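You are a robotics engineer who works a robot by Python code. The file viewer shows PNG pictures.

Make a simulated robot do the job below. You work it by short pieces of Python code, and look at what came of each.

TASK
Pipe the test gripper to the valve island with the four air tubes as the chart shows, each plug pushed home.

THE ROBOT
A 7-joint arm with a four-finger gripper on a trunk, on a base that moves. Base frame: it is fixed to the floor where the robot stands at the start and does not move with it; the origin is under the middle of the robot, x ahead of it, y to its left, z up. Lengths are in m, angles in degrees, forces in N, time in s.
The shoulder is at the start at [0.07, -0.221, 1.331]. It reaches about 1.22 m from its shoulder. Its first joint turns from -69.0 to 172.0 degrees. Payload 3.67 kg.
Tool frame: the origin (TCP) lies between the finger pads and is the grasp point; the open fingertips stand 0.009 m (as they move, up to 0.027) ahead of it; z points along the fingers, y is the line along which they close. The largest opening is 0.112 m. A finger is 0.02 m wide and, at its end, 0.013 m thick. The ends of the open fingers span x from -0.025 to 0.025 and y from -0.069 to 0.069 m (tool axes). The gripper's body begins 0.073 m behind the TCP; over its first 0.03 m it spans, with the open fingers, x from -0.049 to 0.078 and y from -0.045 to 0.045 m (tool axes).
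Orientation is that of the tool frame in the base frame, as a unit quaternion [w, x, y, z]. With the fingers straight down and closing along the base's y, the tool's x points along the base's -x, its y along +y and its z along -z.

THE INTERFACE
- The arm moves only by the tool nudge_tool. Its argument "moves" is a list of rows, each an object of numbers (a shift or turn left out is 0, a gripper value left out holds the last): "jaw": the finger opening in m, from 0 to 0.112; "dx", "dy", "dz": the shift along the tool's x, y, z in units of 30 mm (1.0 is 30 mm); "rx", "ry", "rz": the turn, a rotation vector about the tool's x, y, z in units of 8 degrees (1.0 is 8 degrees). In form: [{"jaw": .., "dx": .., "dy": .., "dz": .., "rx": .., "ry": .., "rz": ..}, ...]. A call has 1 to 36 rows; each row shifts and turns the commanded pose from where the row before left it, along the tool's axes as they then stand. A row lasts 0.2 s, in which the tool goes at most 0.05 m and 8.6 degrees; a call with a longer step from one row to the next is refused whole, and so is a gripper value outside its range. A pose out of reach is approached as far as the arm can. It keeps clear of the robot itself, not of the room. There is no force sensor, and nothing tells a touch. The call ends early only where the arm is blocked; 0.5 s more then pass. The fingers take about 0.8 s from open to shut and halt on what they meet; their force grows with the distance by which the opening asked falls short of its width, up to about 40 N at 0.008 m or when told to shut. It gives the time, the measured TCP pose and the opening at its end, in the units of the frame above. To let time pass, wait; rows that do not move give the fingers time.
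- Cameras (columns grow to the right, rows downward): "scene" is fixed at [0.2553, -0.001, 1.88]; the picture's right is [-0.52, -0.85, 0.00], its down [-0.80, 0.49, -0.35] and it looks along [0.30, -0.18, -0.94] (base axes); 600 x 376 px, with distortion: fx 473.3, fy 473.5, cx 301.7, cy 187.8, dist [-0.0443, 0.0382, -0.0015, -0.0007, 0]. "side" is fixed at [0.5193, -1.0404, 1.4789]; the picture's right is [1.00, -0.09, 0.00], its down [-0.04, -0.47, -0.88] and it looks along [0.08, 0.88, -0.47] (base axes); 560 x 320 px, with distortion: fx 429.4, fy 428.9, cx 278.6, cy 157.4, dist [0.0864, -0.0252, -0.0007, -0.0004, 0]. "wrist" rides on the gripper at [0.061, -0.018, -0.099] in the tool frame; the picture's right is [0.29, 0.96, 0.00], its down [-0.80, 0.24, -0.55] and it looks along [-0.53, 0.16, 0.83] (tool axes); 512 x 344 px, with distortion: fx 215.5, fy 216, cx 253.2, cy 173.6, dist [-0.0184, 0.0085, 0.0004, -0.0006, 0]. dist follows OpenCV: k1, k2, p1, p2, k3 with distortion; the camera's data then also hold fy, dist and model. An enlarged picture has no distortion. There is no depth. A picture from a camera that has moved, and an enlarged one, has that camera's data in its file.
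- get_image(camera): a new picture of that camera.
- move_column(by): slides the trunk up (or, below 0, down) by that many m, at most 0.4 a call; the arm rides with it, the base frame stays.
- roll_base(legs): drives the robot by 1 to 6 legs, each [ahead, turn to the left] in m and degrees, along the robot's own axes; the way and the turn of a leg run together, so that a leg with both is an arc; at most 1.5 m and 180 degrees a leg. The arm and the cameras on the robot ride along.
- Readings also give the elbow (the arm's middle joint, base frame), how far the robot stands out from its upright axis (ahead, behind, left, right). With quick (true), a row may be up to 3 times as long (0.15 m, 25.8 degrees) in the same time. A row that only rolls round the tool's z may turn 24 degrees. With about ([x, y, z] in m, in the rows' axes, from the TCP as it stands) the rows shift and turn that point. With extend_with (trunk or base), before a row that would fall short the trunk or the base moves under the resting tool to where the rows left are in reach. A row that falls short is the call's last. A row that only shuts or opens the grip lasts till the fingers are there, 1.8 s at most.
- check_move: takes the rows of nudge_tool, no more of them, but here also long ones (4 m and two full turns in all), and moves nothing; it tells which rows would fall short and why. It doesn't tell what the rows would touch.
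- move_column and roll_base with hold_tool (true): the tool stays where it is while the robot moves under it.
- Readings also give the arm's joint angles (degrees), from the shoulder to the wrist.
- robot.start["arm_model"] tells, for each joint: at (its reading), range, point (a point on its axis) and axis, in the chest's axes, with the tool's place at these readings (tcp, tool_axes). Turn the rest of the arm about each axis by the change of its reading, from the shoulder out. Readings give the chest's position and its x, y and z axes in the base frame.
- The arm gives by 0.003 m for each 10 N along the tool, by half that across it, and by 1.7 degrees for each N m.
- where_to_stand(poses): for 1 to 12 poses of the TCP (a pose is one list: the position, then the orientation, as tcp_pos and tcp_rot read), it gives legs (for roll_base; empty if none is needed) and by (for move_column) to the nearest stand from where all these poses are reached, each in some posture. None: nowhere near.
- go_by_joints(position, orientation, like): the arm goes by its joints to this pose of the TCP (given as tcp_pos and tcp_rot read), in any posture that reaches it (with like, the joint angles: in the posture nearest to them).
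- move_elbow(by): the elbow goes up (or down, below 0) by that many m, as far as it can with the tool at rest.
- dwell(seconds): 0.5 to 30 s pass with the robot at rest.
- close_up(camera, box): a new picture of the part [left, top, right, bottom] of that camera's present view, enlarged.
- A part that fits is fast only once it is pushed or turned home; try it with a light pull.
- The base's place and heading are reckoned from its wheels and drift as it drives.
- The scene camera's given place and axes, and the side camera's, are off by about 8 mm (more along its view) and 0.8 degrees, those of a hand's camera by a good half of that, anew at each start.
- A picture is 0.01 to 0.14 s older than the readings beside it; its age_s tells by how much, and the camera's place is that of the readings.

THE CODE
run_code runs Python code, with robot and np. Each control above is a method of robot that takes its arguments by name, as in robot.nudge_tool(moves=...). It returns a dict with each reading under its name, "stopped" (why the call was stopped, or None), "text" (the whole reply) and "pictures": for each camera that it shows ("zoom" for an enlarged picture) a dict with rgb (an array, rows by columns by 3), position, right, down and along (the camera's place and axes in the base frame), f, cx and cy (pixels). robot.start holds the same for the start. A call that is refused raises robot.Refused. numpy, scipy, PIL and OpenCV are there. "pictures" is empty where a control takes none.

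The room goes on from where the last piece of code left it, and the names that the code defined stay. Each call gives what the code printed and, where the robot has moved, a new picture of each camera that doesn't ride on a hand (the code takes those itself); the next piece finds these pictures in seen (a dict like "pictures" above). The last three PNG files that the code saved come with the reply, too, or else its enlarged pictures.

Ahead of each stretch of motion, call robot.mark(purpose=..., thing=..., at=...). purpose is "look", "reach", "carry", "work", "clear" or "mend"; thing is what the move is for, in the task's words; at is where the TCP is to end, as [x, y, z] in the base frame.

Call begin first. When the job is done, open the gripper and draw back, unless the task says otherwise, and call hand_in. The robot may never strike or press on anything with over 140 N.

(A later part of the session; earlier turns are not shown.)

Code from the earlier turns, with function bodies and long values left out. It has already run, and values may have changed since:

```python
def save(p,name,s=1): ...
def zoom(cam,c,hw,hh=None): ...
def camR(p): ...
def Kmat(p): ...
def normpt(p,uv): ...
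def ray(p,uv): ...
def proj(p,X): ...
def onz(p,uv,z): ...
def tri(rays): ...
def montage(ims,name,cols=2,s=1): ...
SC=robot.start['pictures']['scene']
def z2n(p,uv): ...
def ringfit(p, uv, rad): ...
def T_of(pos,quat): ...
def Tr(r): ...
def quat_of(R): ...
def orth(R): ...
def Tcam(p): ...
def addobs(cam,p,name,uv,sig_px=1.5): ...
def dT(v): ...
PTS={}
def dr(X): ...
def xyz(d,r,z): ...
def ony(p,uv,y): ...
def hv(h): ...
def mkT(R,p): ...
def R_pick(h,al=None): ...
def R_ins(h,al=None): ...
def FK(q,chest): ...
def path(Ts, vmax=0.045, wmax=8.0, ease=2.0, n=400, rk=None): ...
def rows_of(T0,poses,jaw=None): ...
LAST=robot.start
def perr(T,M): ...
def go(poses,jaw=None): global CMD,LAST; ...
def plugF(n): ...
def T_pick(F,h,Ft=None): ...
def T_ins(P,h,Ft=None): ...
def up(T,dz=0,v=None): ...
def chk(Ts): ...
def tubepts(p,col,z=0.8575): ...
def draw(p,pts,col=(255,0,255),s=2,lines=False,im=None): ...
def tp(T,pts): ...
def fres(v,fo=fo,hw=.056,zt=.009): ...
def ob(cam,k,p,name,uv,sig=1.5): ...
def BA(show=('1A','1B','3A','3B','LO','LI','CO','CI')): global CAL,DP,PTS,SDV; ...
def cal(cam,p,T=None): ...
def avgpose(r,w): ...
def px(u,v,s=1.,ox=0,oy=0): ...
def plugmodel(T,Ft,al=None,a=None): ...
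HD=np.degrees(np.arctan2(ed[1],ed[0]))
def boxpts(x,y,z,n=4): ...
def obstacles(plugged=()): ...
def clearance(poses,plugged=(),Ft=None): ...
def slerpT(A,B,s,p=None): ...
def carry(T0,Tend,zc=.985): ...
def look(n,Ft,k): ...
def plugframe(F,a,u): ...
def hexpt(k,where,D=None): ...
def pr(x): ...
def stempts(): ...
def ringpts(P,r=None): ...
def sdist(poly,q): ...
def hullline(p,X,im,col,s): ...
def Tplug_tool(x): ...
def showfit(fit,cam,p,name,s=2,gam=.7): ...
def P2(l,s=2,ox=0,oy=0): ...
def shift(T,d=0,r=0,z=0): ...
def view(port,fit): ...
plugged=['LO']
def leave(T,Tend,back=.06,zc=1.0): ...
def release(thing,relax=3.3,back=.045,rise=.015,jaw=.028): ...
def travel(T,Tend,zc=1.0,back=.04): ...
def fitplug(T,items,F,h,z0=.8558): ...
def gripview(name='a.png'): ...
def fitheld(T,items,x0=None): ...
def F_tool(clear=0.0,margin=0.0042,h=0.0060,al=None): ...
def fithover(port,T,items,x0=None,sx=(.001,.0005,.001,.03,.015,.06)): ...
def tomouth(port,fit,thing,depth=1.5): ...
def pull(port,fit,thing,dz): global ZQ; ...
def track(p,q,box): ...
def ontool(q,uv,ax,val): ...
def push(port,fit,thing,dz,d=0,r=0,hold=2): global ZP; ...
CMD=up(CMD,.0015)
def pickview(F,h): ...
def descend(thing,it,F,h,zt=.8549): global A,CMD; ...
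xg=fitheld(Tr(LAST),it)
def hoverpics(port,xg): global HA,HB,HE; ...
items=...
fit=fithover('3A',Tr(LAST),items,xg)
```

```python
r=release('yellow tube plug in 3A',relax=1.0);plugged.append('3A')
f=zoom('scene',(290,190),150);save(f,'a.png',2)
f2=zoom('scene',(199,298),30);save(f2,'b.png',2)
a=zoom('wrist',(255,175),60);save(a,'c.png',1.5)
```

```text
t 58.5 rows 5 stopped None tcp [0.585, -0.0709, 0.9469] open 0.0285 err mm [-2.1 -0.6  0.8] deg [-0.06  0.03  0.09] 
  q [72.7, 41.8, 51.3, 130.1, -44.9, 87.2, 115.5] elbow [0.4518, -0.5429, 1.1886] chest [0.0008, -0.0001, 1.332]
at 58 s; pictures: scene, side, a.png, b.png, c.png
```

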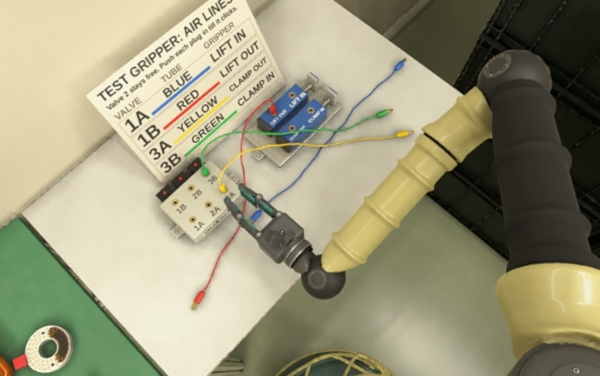

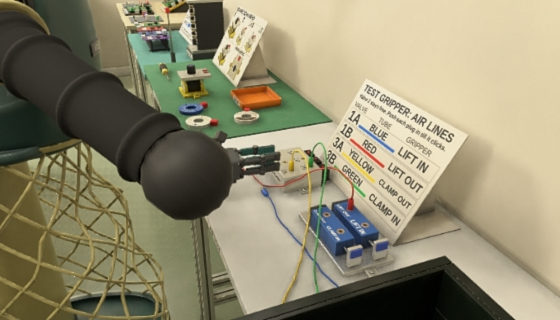

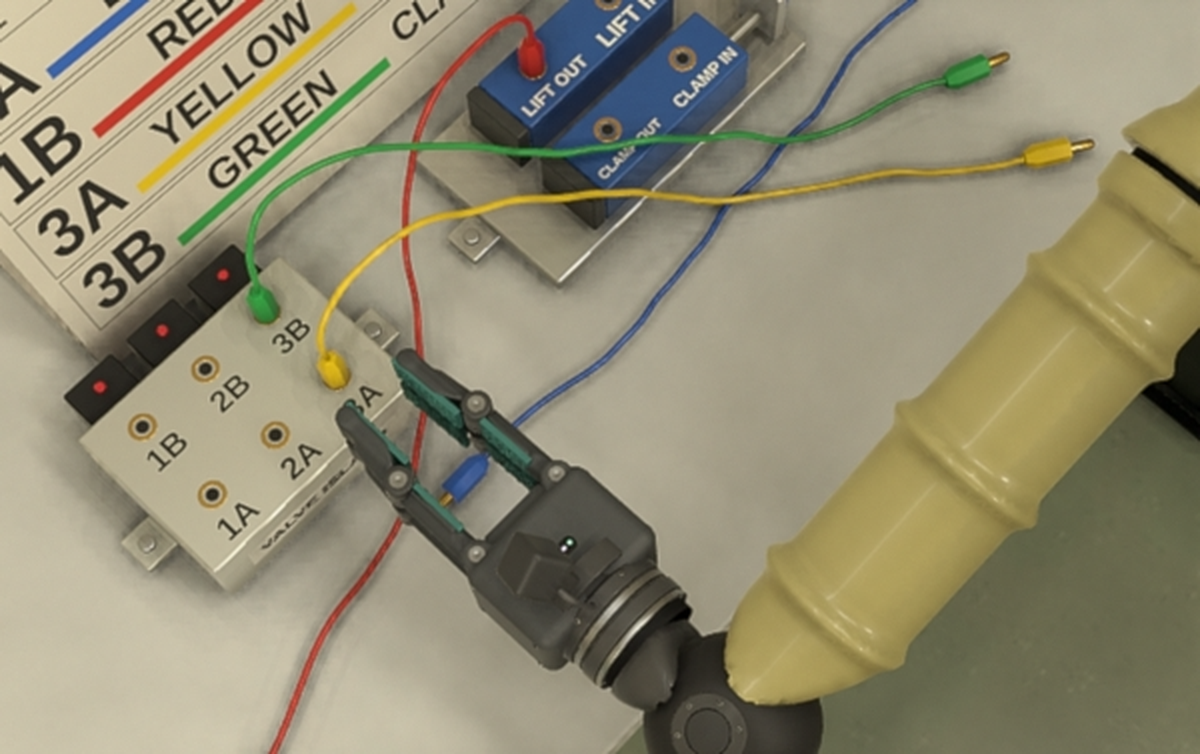

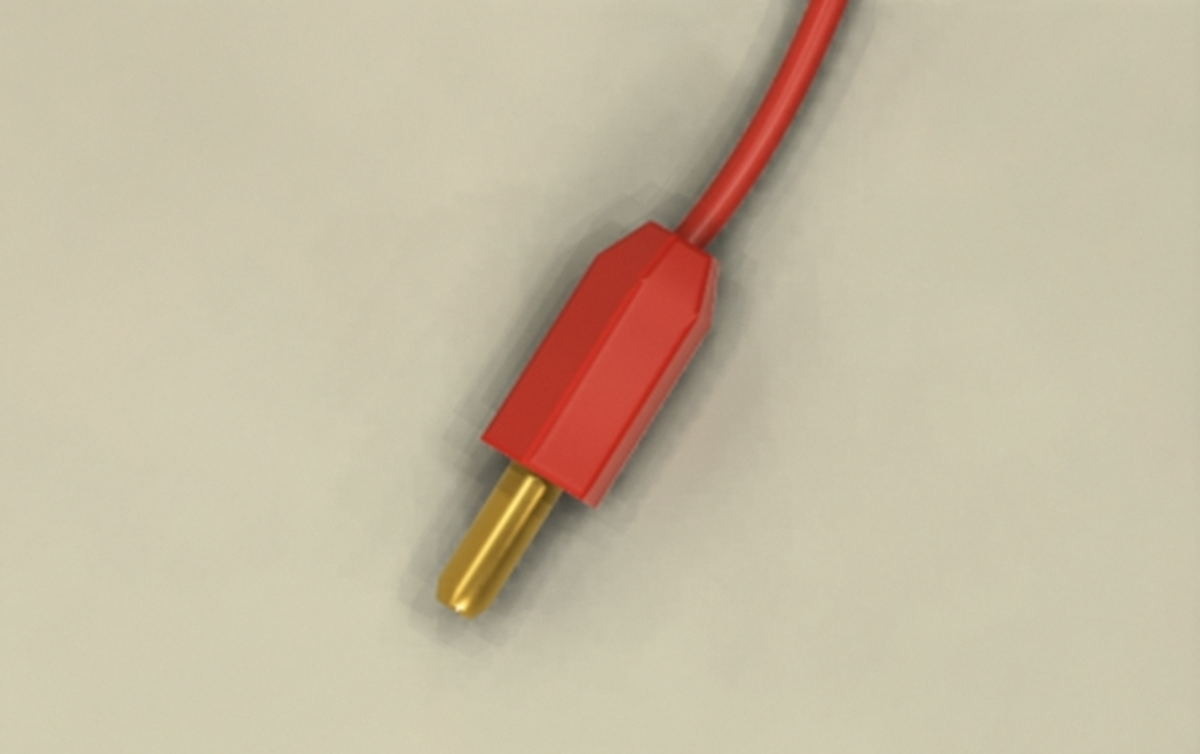

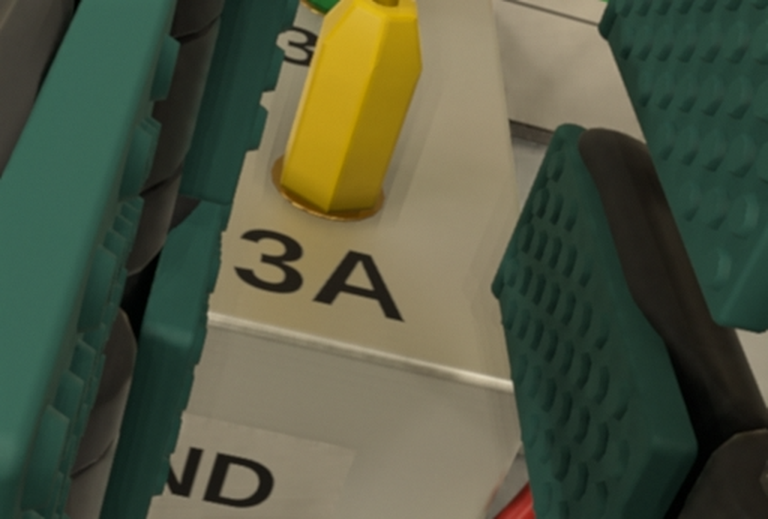

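```python
def sceneplug(p,tip,tail,s=2):
    q=cal('scene',p);a=onz(q,P2(tip,s)[0],.8558);b=onz(q,P2(tail,s)[0],.8562);d=a-b;d[2]=0;L=np.linalg.norm(d);d/=L
    F=(a+b)/2+d*.0057;h=np.degrees(np.arctan2(d[1],d[0]));print('plug',dr(F),h,'len',L);return F,h
F,h=sceneplug(f2,(457,606),(690,243));F[2]=.8555;A=T_pick(F,h);H=up(A,.03)
CMD=slerpT(CMD,Tr(LAST),.5)
ps=travel(CMD,H,back=.06,zc=.985);clearance(ps,plugged);c=chk(ps);assert 'every row' in c['text']
robot.mark(purpose='reach',thing='red tube, free plug',at=A[:3,3].tolist())
r=go(ps);a=pickview(F,h)
```

```text
plug [0.4875 0.0238 0.856 ] 119.04654783814682 len 0.04353553998526834
  table [56, 70, 85, 90, 92, 93, 94, 94, 95, 95, 94, 91, 87, 79, 64, 41, 30]
  island [28, 44, 60, 71, 78, 83, 87, 89, 89, 89, 86, 81, 74, 68, 65, 66, 61]
every row is in reach
t 62.2 rows 17 stopped None tcp [0.4921, 0.0842, 0.9068] open 0.0285 err mm [ 2.4 -1.5 -0.6] deg [-0.37 -0.15 -0.28] 
  q [56.2, 24.0, 98.5, 120.8, 61.3, 98.1, 153.3] elbow [0.4816, -0.3989, 1.0611] chest [0.0, -0.0004, 1.3302]
at 62 s; pictures: scene, side, b.png, a.png
```

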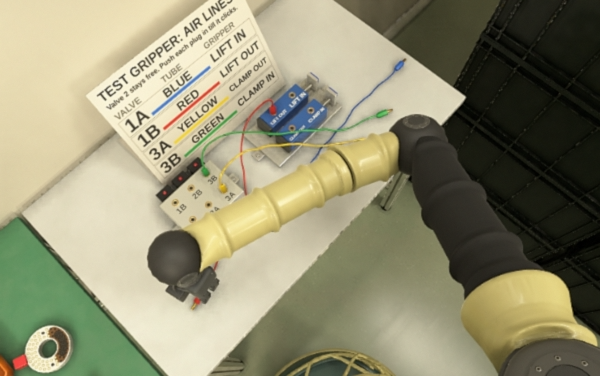

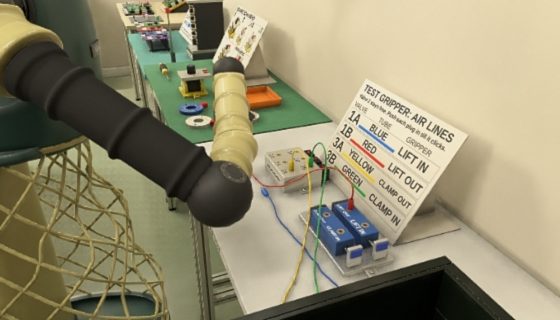

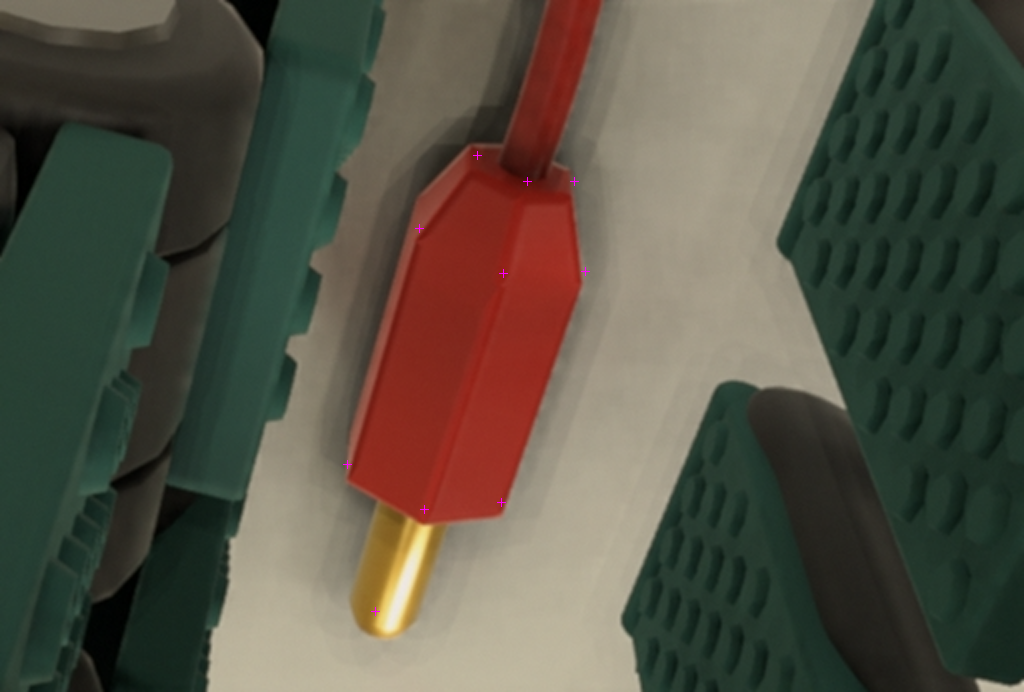

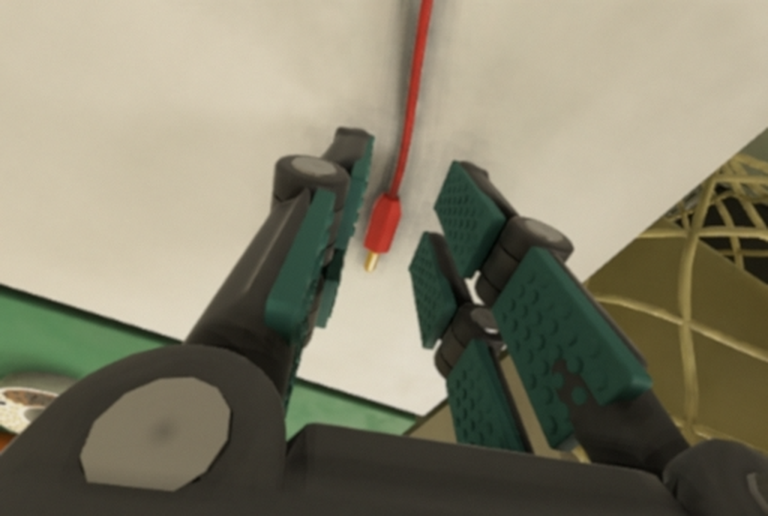

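```python
it=[('wrist',a,k,P2(uv)) for k,uv in [((0,'f'),(425,524)),((1,'f'),(503,516)),((-1,'f'),(347,481)),((1,'s'),(582,283)),((0,'t'),(522,194)),((1,'t'),(571,195)),((-1,'t'),(473,170)),('tail',(523,168))]]
F,h=descend('red tube, free plug',it,F,h)
a=gripview();f=zoom('scene',proj(cal('scene',SC),F)[0],20);save(f,'c.png',1.5)
```

```text
plug shift [1.0817 0.3892 0.4553] [ 0.0024 -0.562   0.7758] res [ 0.  -0.2 -0.2 -0.3  0.5 -0.4  0.   0.5  0.3  0.1 -0.2 -0.3  0.1 -0.2 -0.6  0.7  0.1  0.   0.7  0.  -0.5  0. ]
t 63.6 rows 5 stopped None tcp [0.4886, 0.0888, 0.8785] open 0.0285 err mm [-0.6  2.1  1.7] deg [ 0.16 -0.21  0.17] 
  q [54.5, 23.9, 97.0, 119.4, 58.8, 96.0, 151.2] elbow [0.4736, -0.3989, 1.0508] chest [-0.0002, -0.0, 1.3316]
at 64 s; pictures: scene, side, a.png, c.png
```

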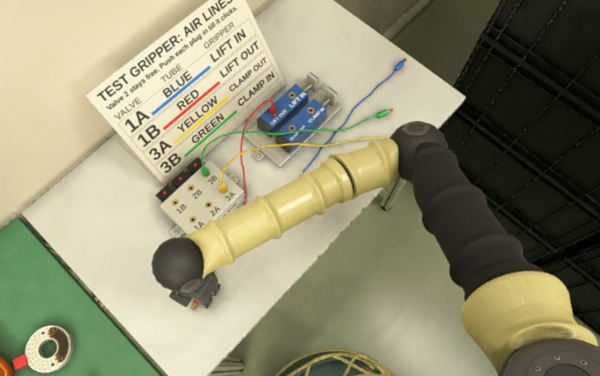

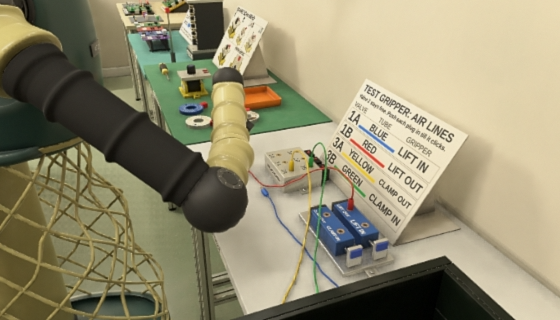

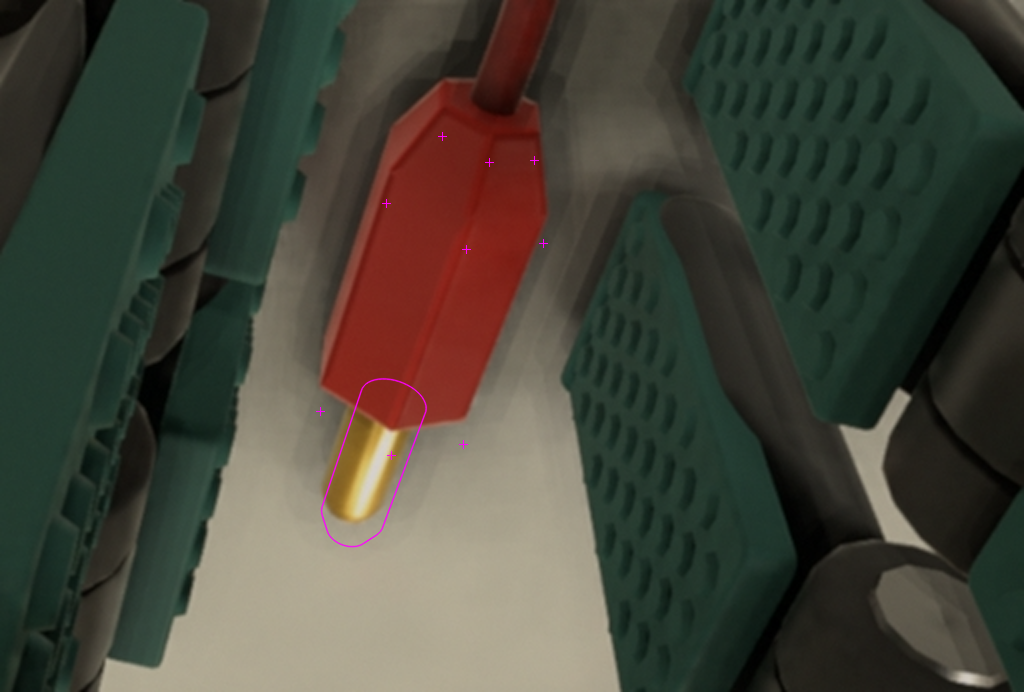

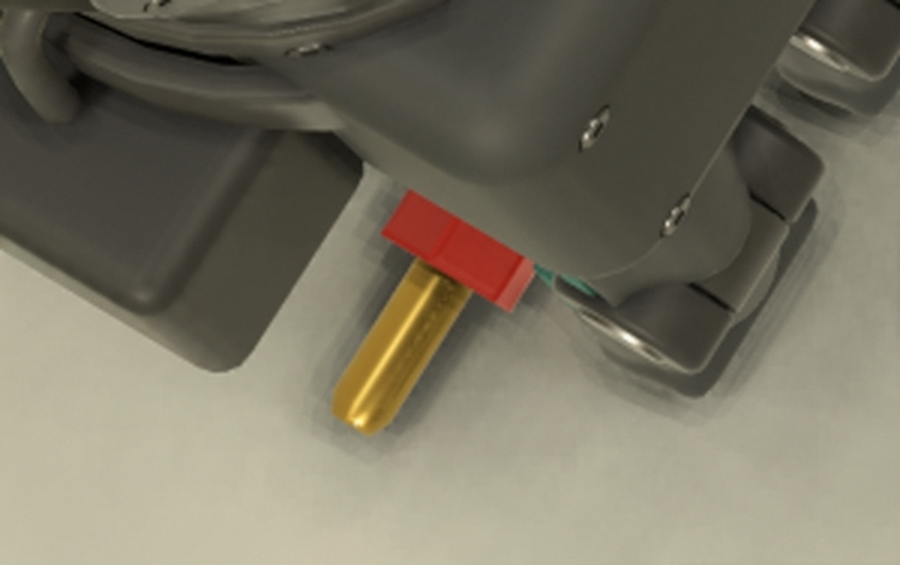

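```python
B0=up(CMD,-.0004,-hv(h)*.0026+CMD[:3,1]*-.0003)
r=go([B0,B0,B0],[.028,.028,0.0]);a=gripview()
f=zoom('scene',proj(cal('scene',SC),F)[0],20);save(f,'c.png',1.5)
```

```text
t 65.1 rows 3 stopped None tcp [0.4901, 0.0854, 0.8778] open 0.0151 err mm [-0.7  0.8  1.4] deg [0.23 0.15 0.18] 
  q [54.5, 24.2, 97.1, 119.4, 59.1, 95.8, 150.9] elbow [0.4728, -0.4004, 1.0525] chest [-0.0003, -0.0001, 1.3314]
at 65 s; pictures: scene, side, a.png, c.png
```

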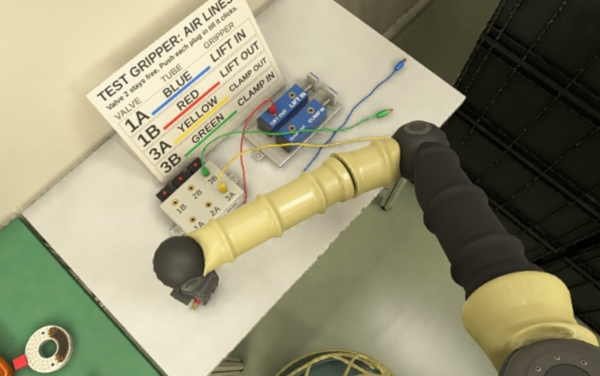

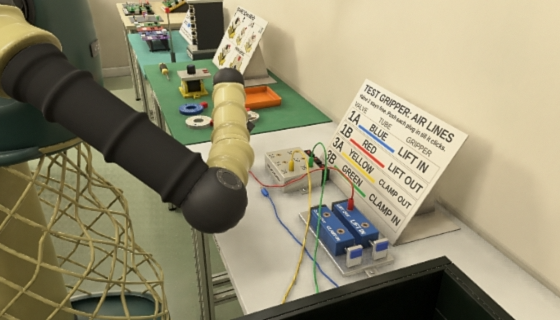

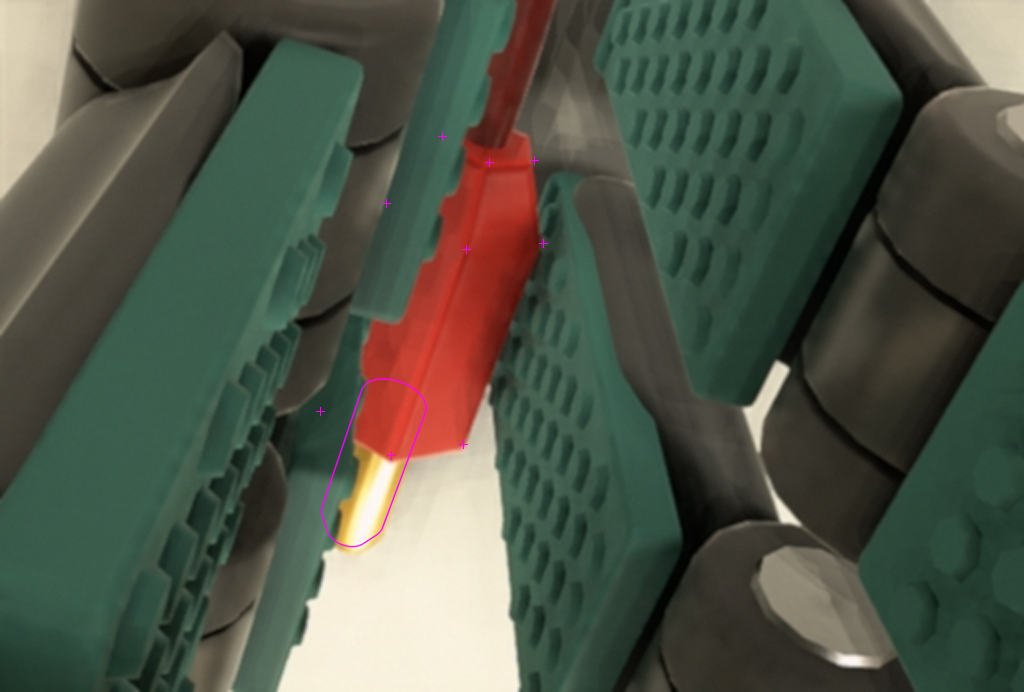

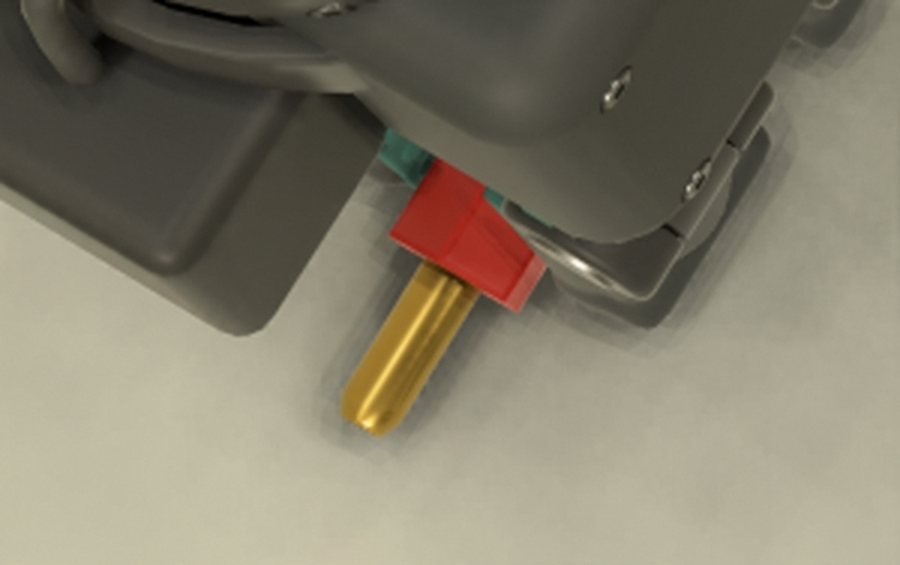

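```python
xg=np.r_[-.0301,0,.0235,np.radians(.3),0,0];FT=xg[:3].copy()
B=T_ins(PTS['1B'],HD,FT);H=up(B,.0164+.008)
ps=carry(CMD,H,.995);clearance(ps,plugged,Ft=FT);c=chk(ps);assert 'every row' in c['text']
robot.mark(purpose='carry',thing='red tube plug to valve port 1B',at=B[:3,3].tolist())
r=go(ps);hoverpics('1B',xg)
f=zoom('scene',(215,185),75);save(f,'c.png',2)
```

```text
table [10, 36, 56, 70, 79, 84, 87, 88, 88, 88, 87, 86, 85, 81, 75, 65, 59]
  island [58, 60, 53, 54, 59, 62, 59, 51, 45, 43, 38, 36, 34, 31, 25, 15, 8]
every row is in reach
t 69.0 rows 17 stopped None tcp [0.6586, 0.0469, 0.9545] open 0.0146 err mm [ 0.5  2.2 -0.9] deg [ 0.41  0.18 -0.09] 
  q [84.3, 20.5, 45.9, 120.0, -26.9, 93.7, 125.8] elbow [0.5608, -0.3786, 1.258] chest [0.0014, -0.0004, 1.3289]
by readings, tip-port [ 1.1758 -2.2932  7.0446]
at 69 s; pictures: scene, side, a.png, b.png, c.png
```

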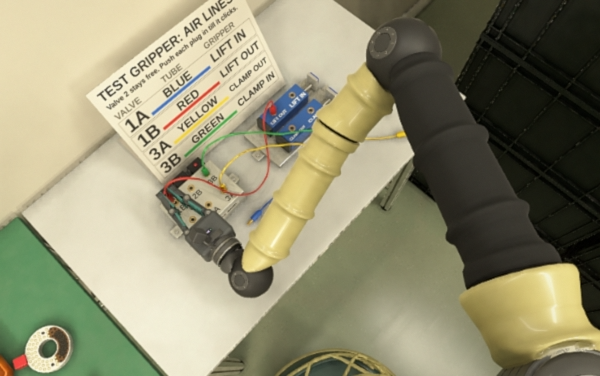

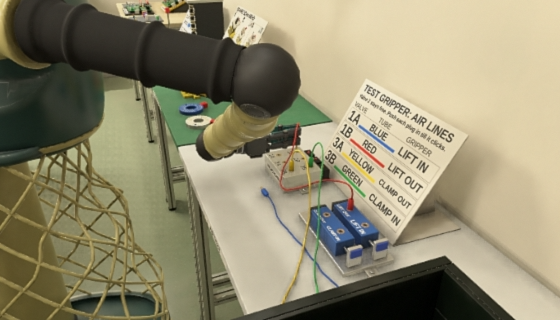

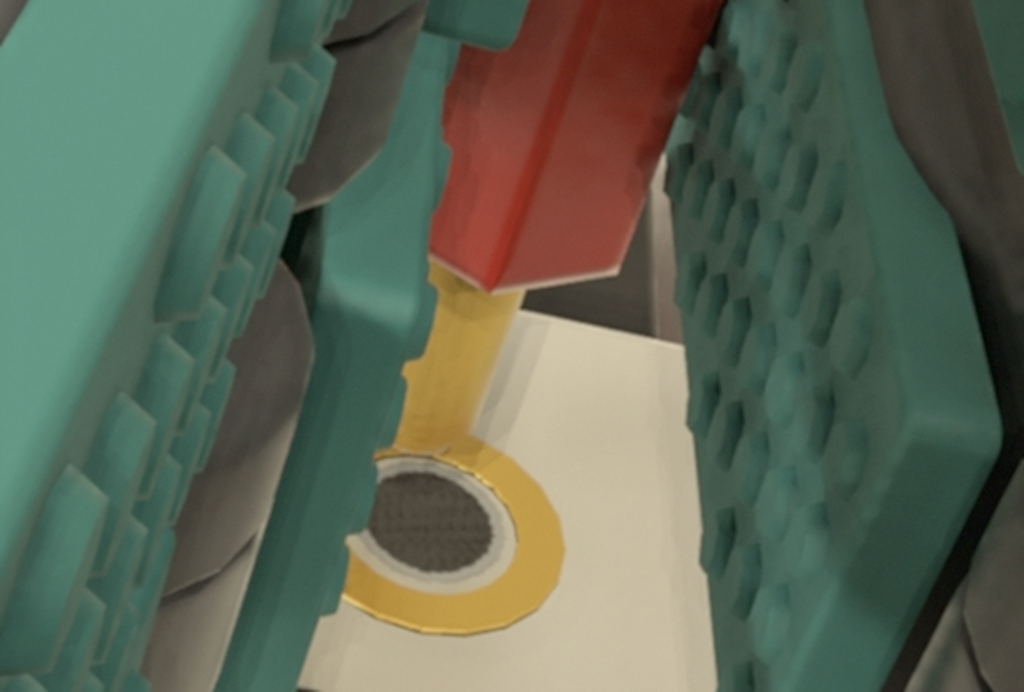

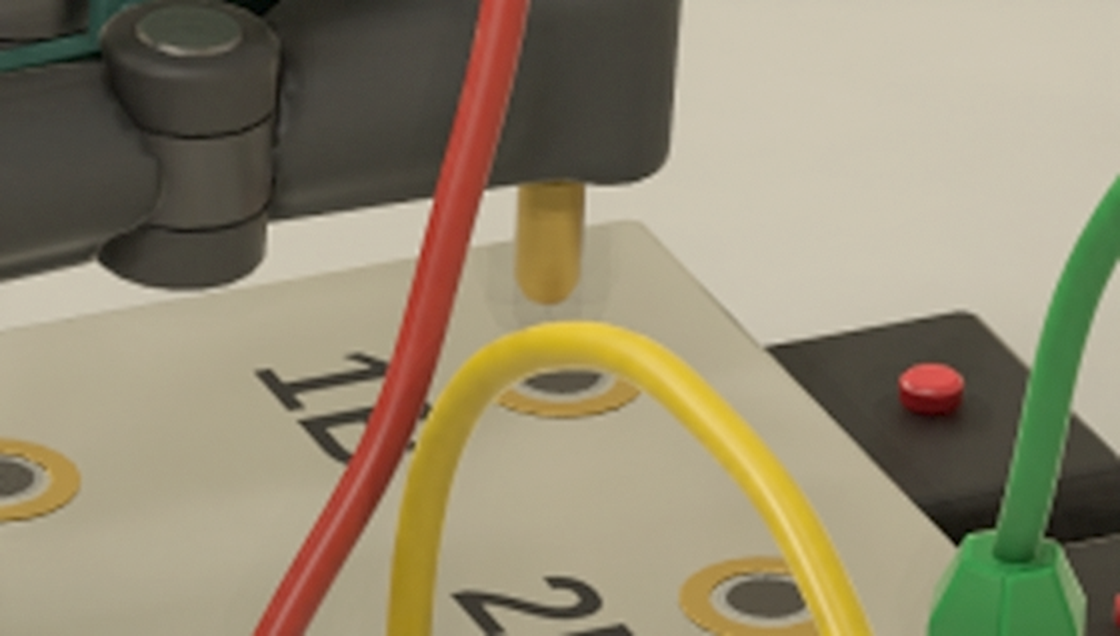

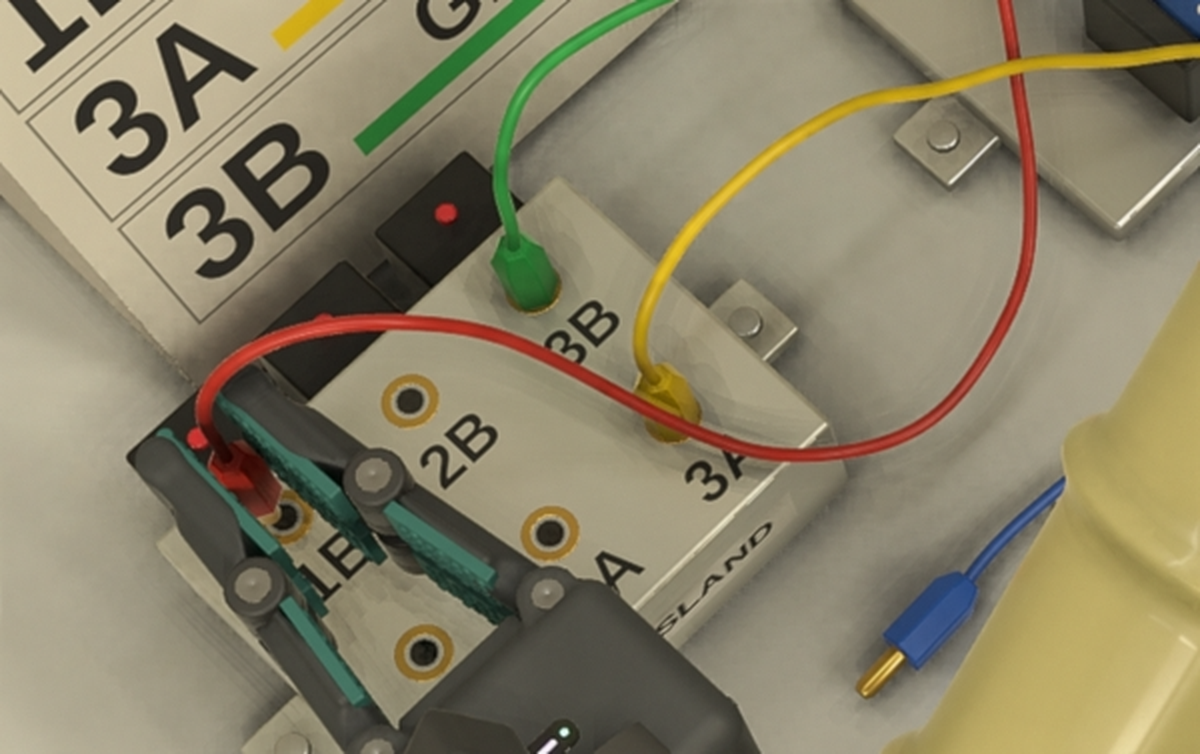

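```python
items=[('wrist',HA,'ring',P2([(468,436),(512,460),(548,500),(565,548),(556,585),(530,615),(487,633),(432,635),(380,622),(344,600)])),
('wrist',HA,'stem',P2([(524,292),(502,345),(474,415),(452,441),(420,450)])),
('wrist',HA,(0,'f'),P2((491,293))),('wrist',HA,(1,'f'),P2((618,272))),
('side',HE,'ring',P2([(497,403),(525,414),(562,418),(602,415),(636,399)])),('side',HE,'hole',P2([(525,385),(562,395),(600,384)])),('side',HE,'stem',P2([(518,195),(516,272),(584,192),(581,272),(548,304),(529,298),(568,298)]))]
fit=fithover('1B',Tr(LAST),items,xg)
assert abs(fit['v'][:2]).max()<4
a,e=tomouth('1B',fit,'red tube plug to valve port 1B')
```

```text
F tool [-29.522   -0.0225  22.4727] pitch,yaw,roll [-0.0464 -0.2303 -0.2629] port shift [0.3975 0.33   0.1753] side shift [-0.2982 -0.0273 -0.2069]
tip-port (d,r,z) mm [-0.32 -2.71  7.49] +- [0.12 0.11 0.11] axis [-0.0018 -0.0117 -0.9999] res [ 0.3  0.7  0.   0.4 -0.3 -0.2 -0.   0.3  1.   0.4  0.7 -0.2 -0.8  0.8 -0.8  0.   0.1  0.   0.2 -0.1  0.5  0.2  0.9  0.1 -1.  -1.9 -0.3  0.3 -0.1
 -0.1 -0.2  0.3 -0.   0.1  0.6 -0.  -1.  -0.2 -0.3 -0.1  0.3 -0.1  0.1 -0.2 -0.  -0.1  0.   0.   0. ]
t 70.1 rows 3 stopped None tcp [0.6594, 0.0423, 0.9465] open 0.0146 err mm [0.3 0.1 0.1] deg [ 0.41  0.18 -0.09] 
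  q [83.8, 20.7, 45.5, 119.5, -27.5, 93.5, 126.2] elbow [0.5615, -0.3783, 1.2495] chest [0.0013, -0.0004, 1.3289]
moved [-0.507   4.6414 -8.    ]
at 70 s; pictures: scene, side, a.png, b.png
```

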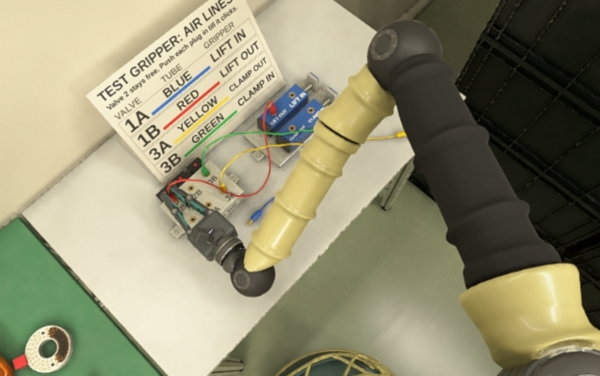

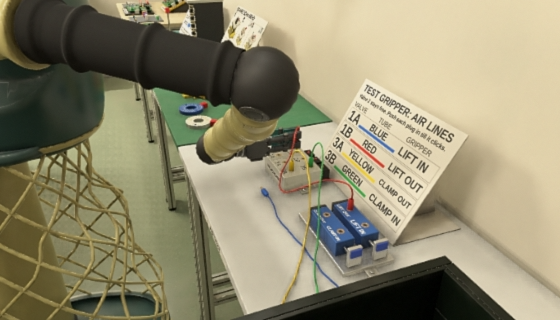

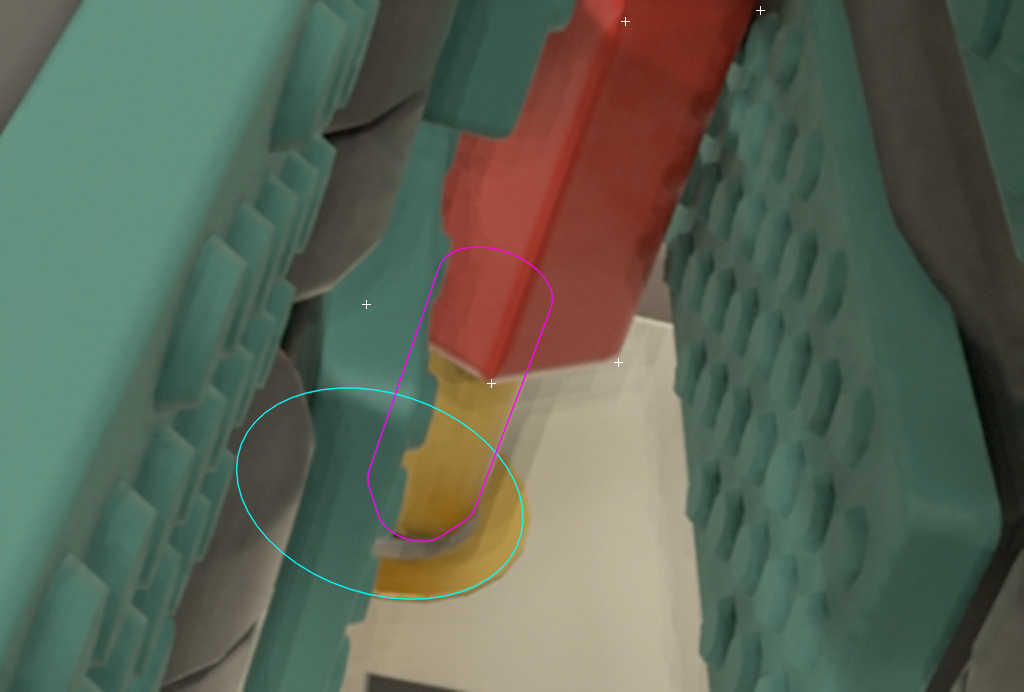

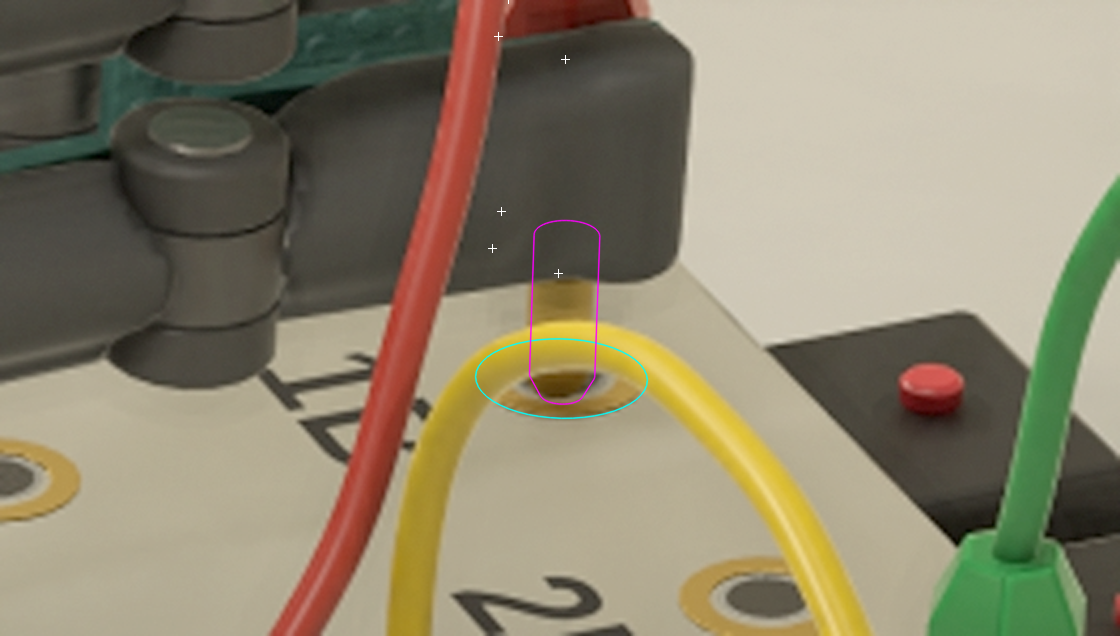

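```python
push('1B',fit,'red tube plug into valve port 1B',26.5,.6,-1.3,hold=1)
```

```text
t 71.7 rows 8 stopped None tcp [0.6571, 0.0453, 0.9309] open 0.0146 err mm [-2.2  1.7 11. ] deg [ 0.7  -1.34 -0.5 ] 
  q [81.8, 19.8, 45.0, 117.1, -29.6, 94.4, 126.8] elbow [0.5607, -0.3711, 1.2326] chest [-0.0024, -0.0013, 1.3303]
moved [ -1.3779  -3.5202 -15.6   ]
face - port mm [-1.3673 -1.1619  0.8686]
at 72 s; pictures: scene, side, a.png, b.png
```

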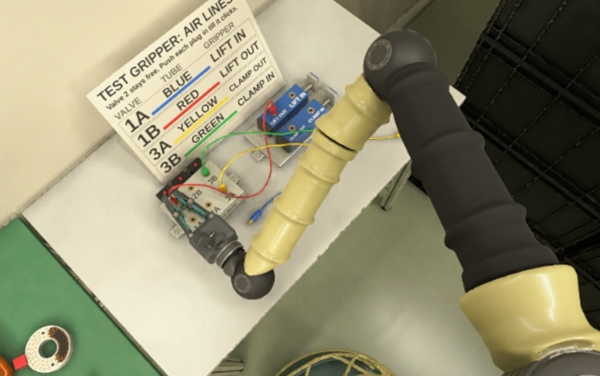

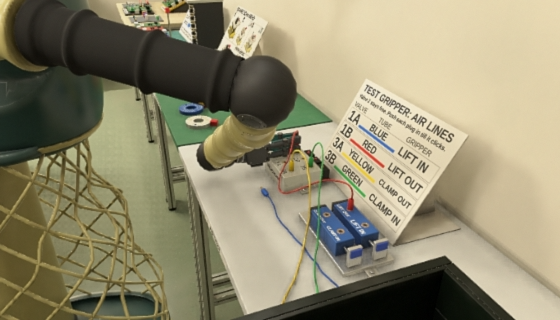

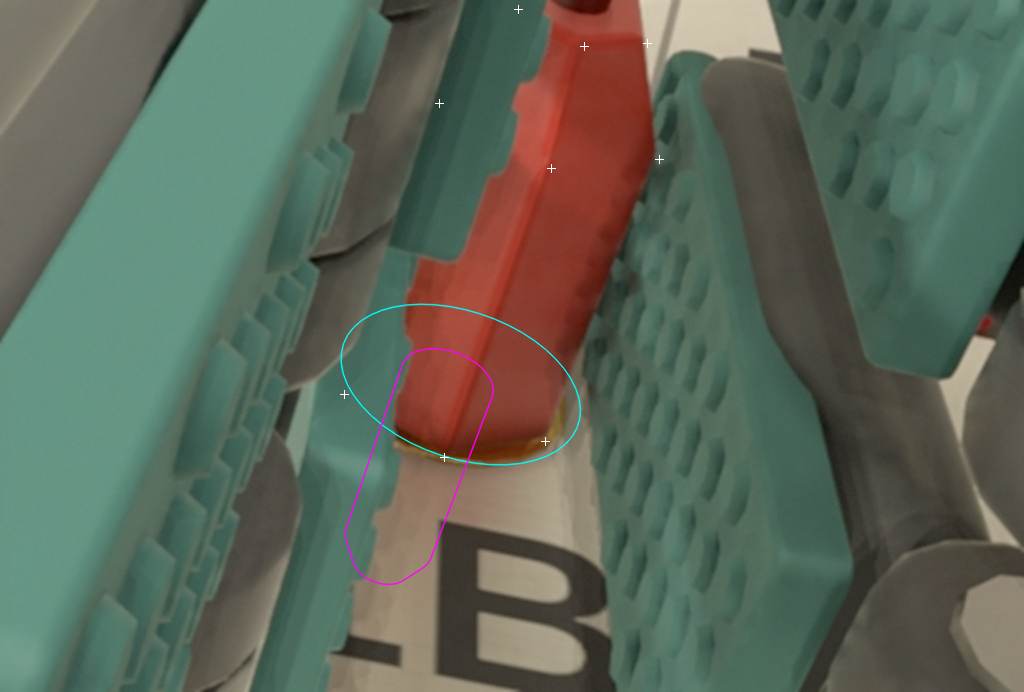

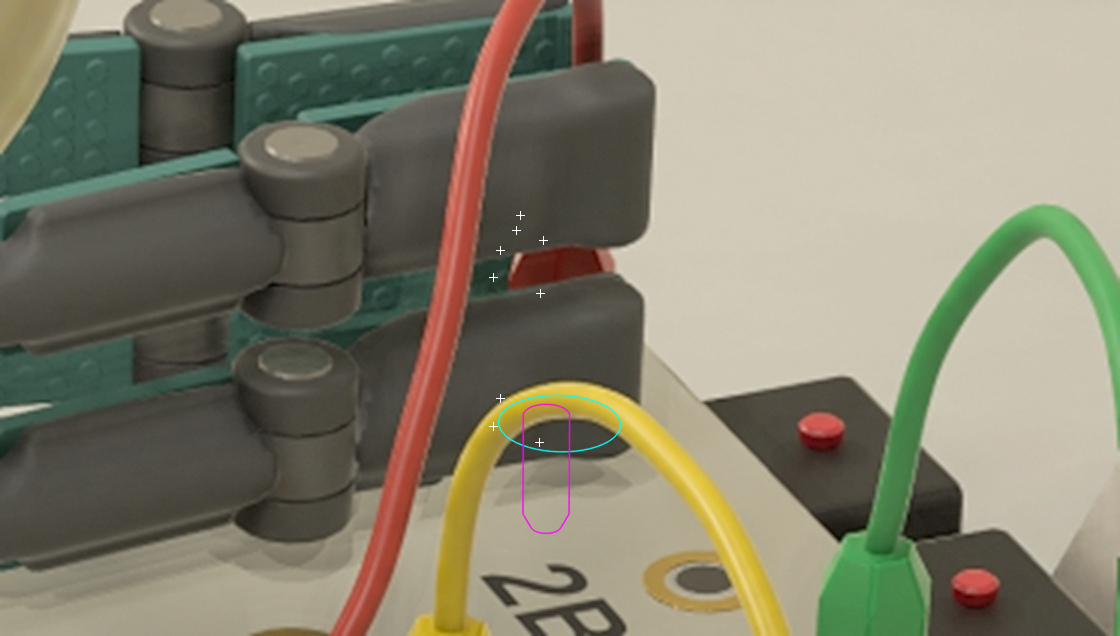

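```python
pull('1B',fit,'red tube plug in 1B, light pull',12.5)
```

```text
t 72.6 rows 3 stopped None tcp [0.6598, 0.0437, 0.9313] open 0.0146 err mm [ 0.5  0.1 -1.1] deg [ 0.34  0.08 -0.18] 
  q [82.4, 20.2, 45.3, 118.0, -28.3, 93.5, 126.5] elbow [0.5593, -0.3769, 1.2378] chest [0.0005, 0.0009, 1.3297]
moved [2.1504 2.286  0.4   ]
face - port mm [0.0109 0.9741 0.7176]
px shift wrist (6 px = 1 mm) (array([-1.9614,  4.2163], dtype=float32), 0.99)
at 73 s; pictures: scene, side, a.png, b.png
```

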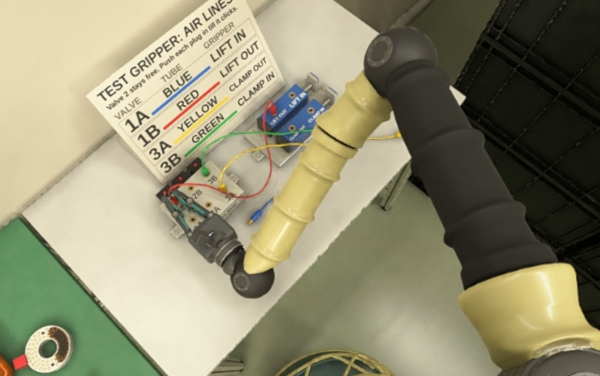

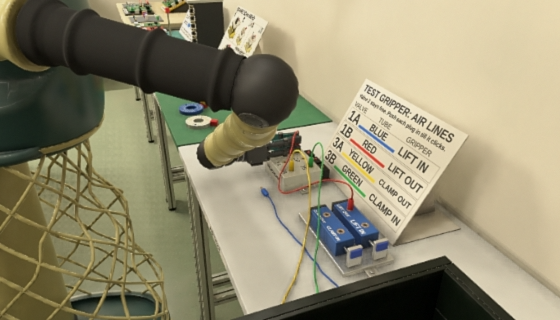

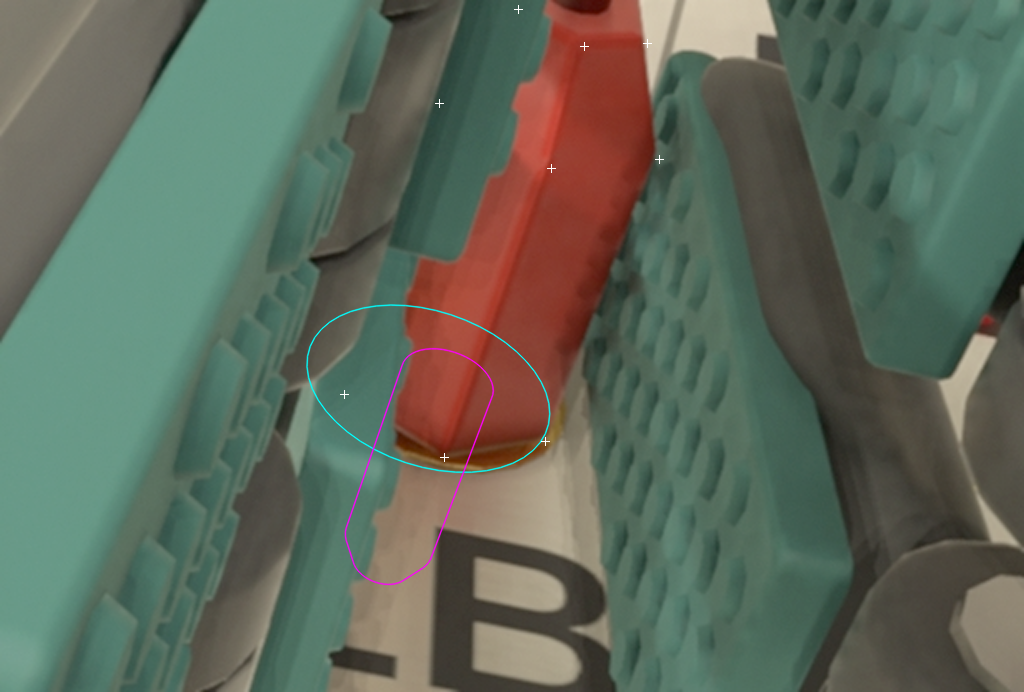

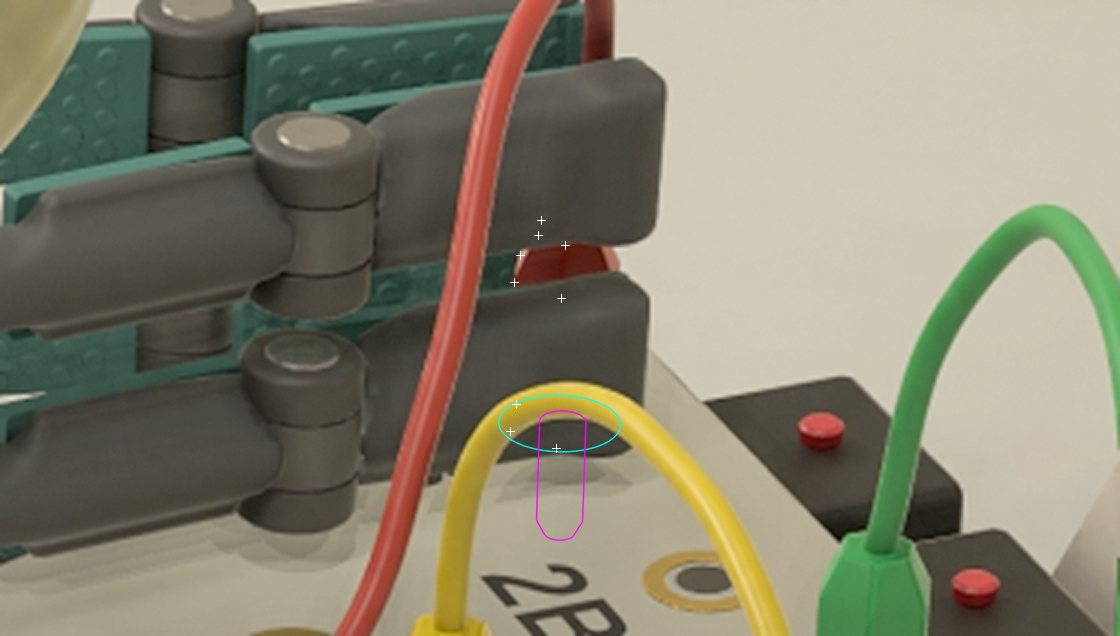

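```python
r=release('red tube plug in 1B',relax=1.3,back=.05,rise=.012);plugged.append('1B')
f=zoom('scene',(230,185),75);save(f,'a.png',2)
e=zoom('side',(300,185),65);save(e,'b.png',2)
a=zoom('wrist',(255,175),90);save(a,'c.png',1.5)
```

```text
t 74.2 rows 5 stopped None tcp [0.6103, 0.0274, 0.9426] open 0.0284 err mm [-1.  -2.3 -0.5] deg [ 0.23  0.31 -0.09] 
  q [82.3, 21.4, 43.5, 124.2, -30.1, 98.6, 124.8] elbow [0.5575, -0.3868, 1.239] chest [0.001, -0.0006, 1.3307]
at 74 s; pictures: scene, side, a.png, b.png, c.png
```

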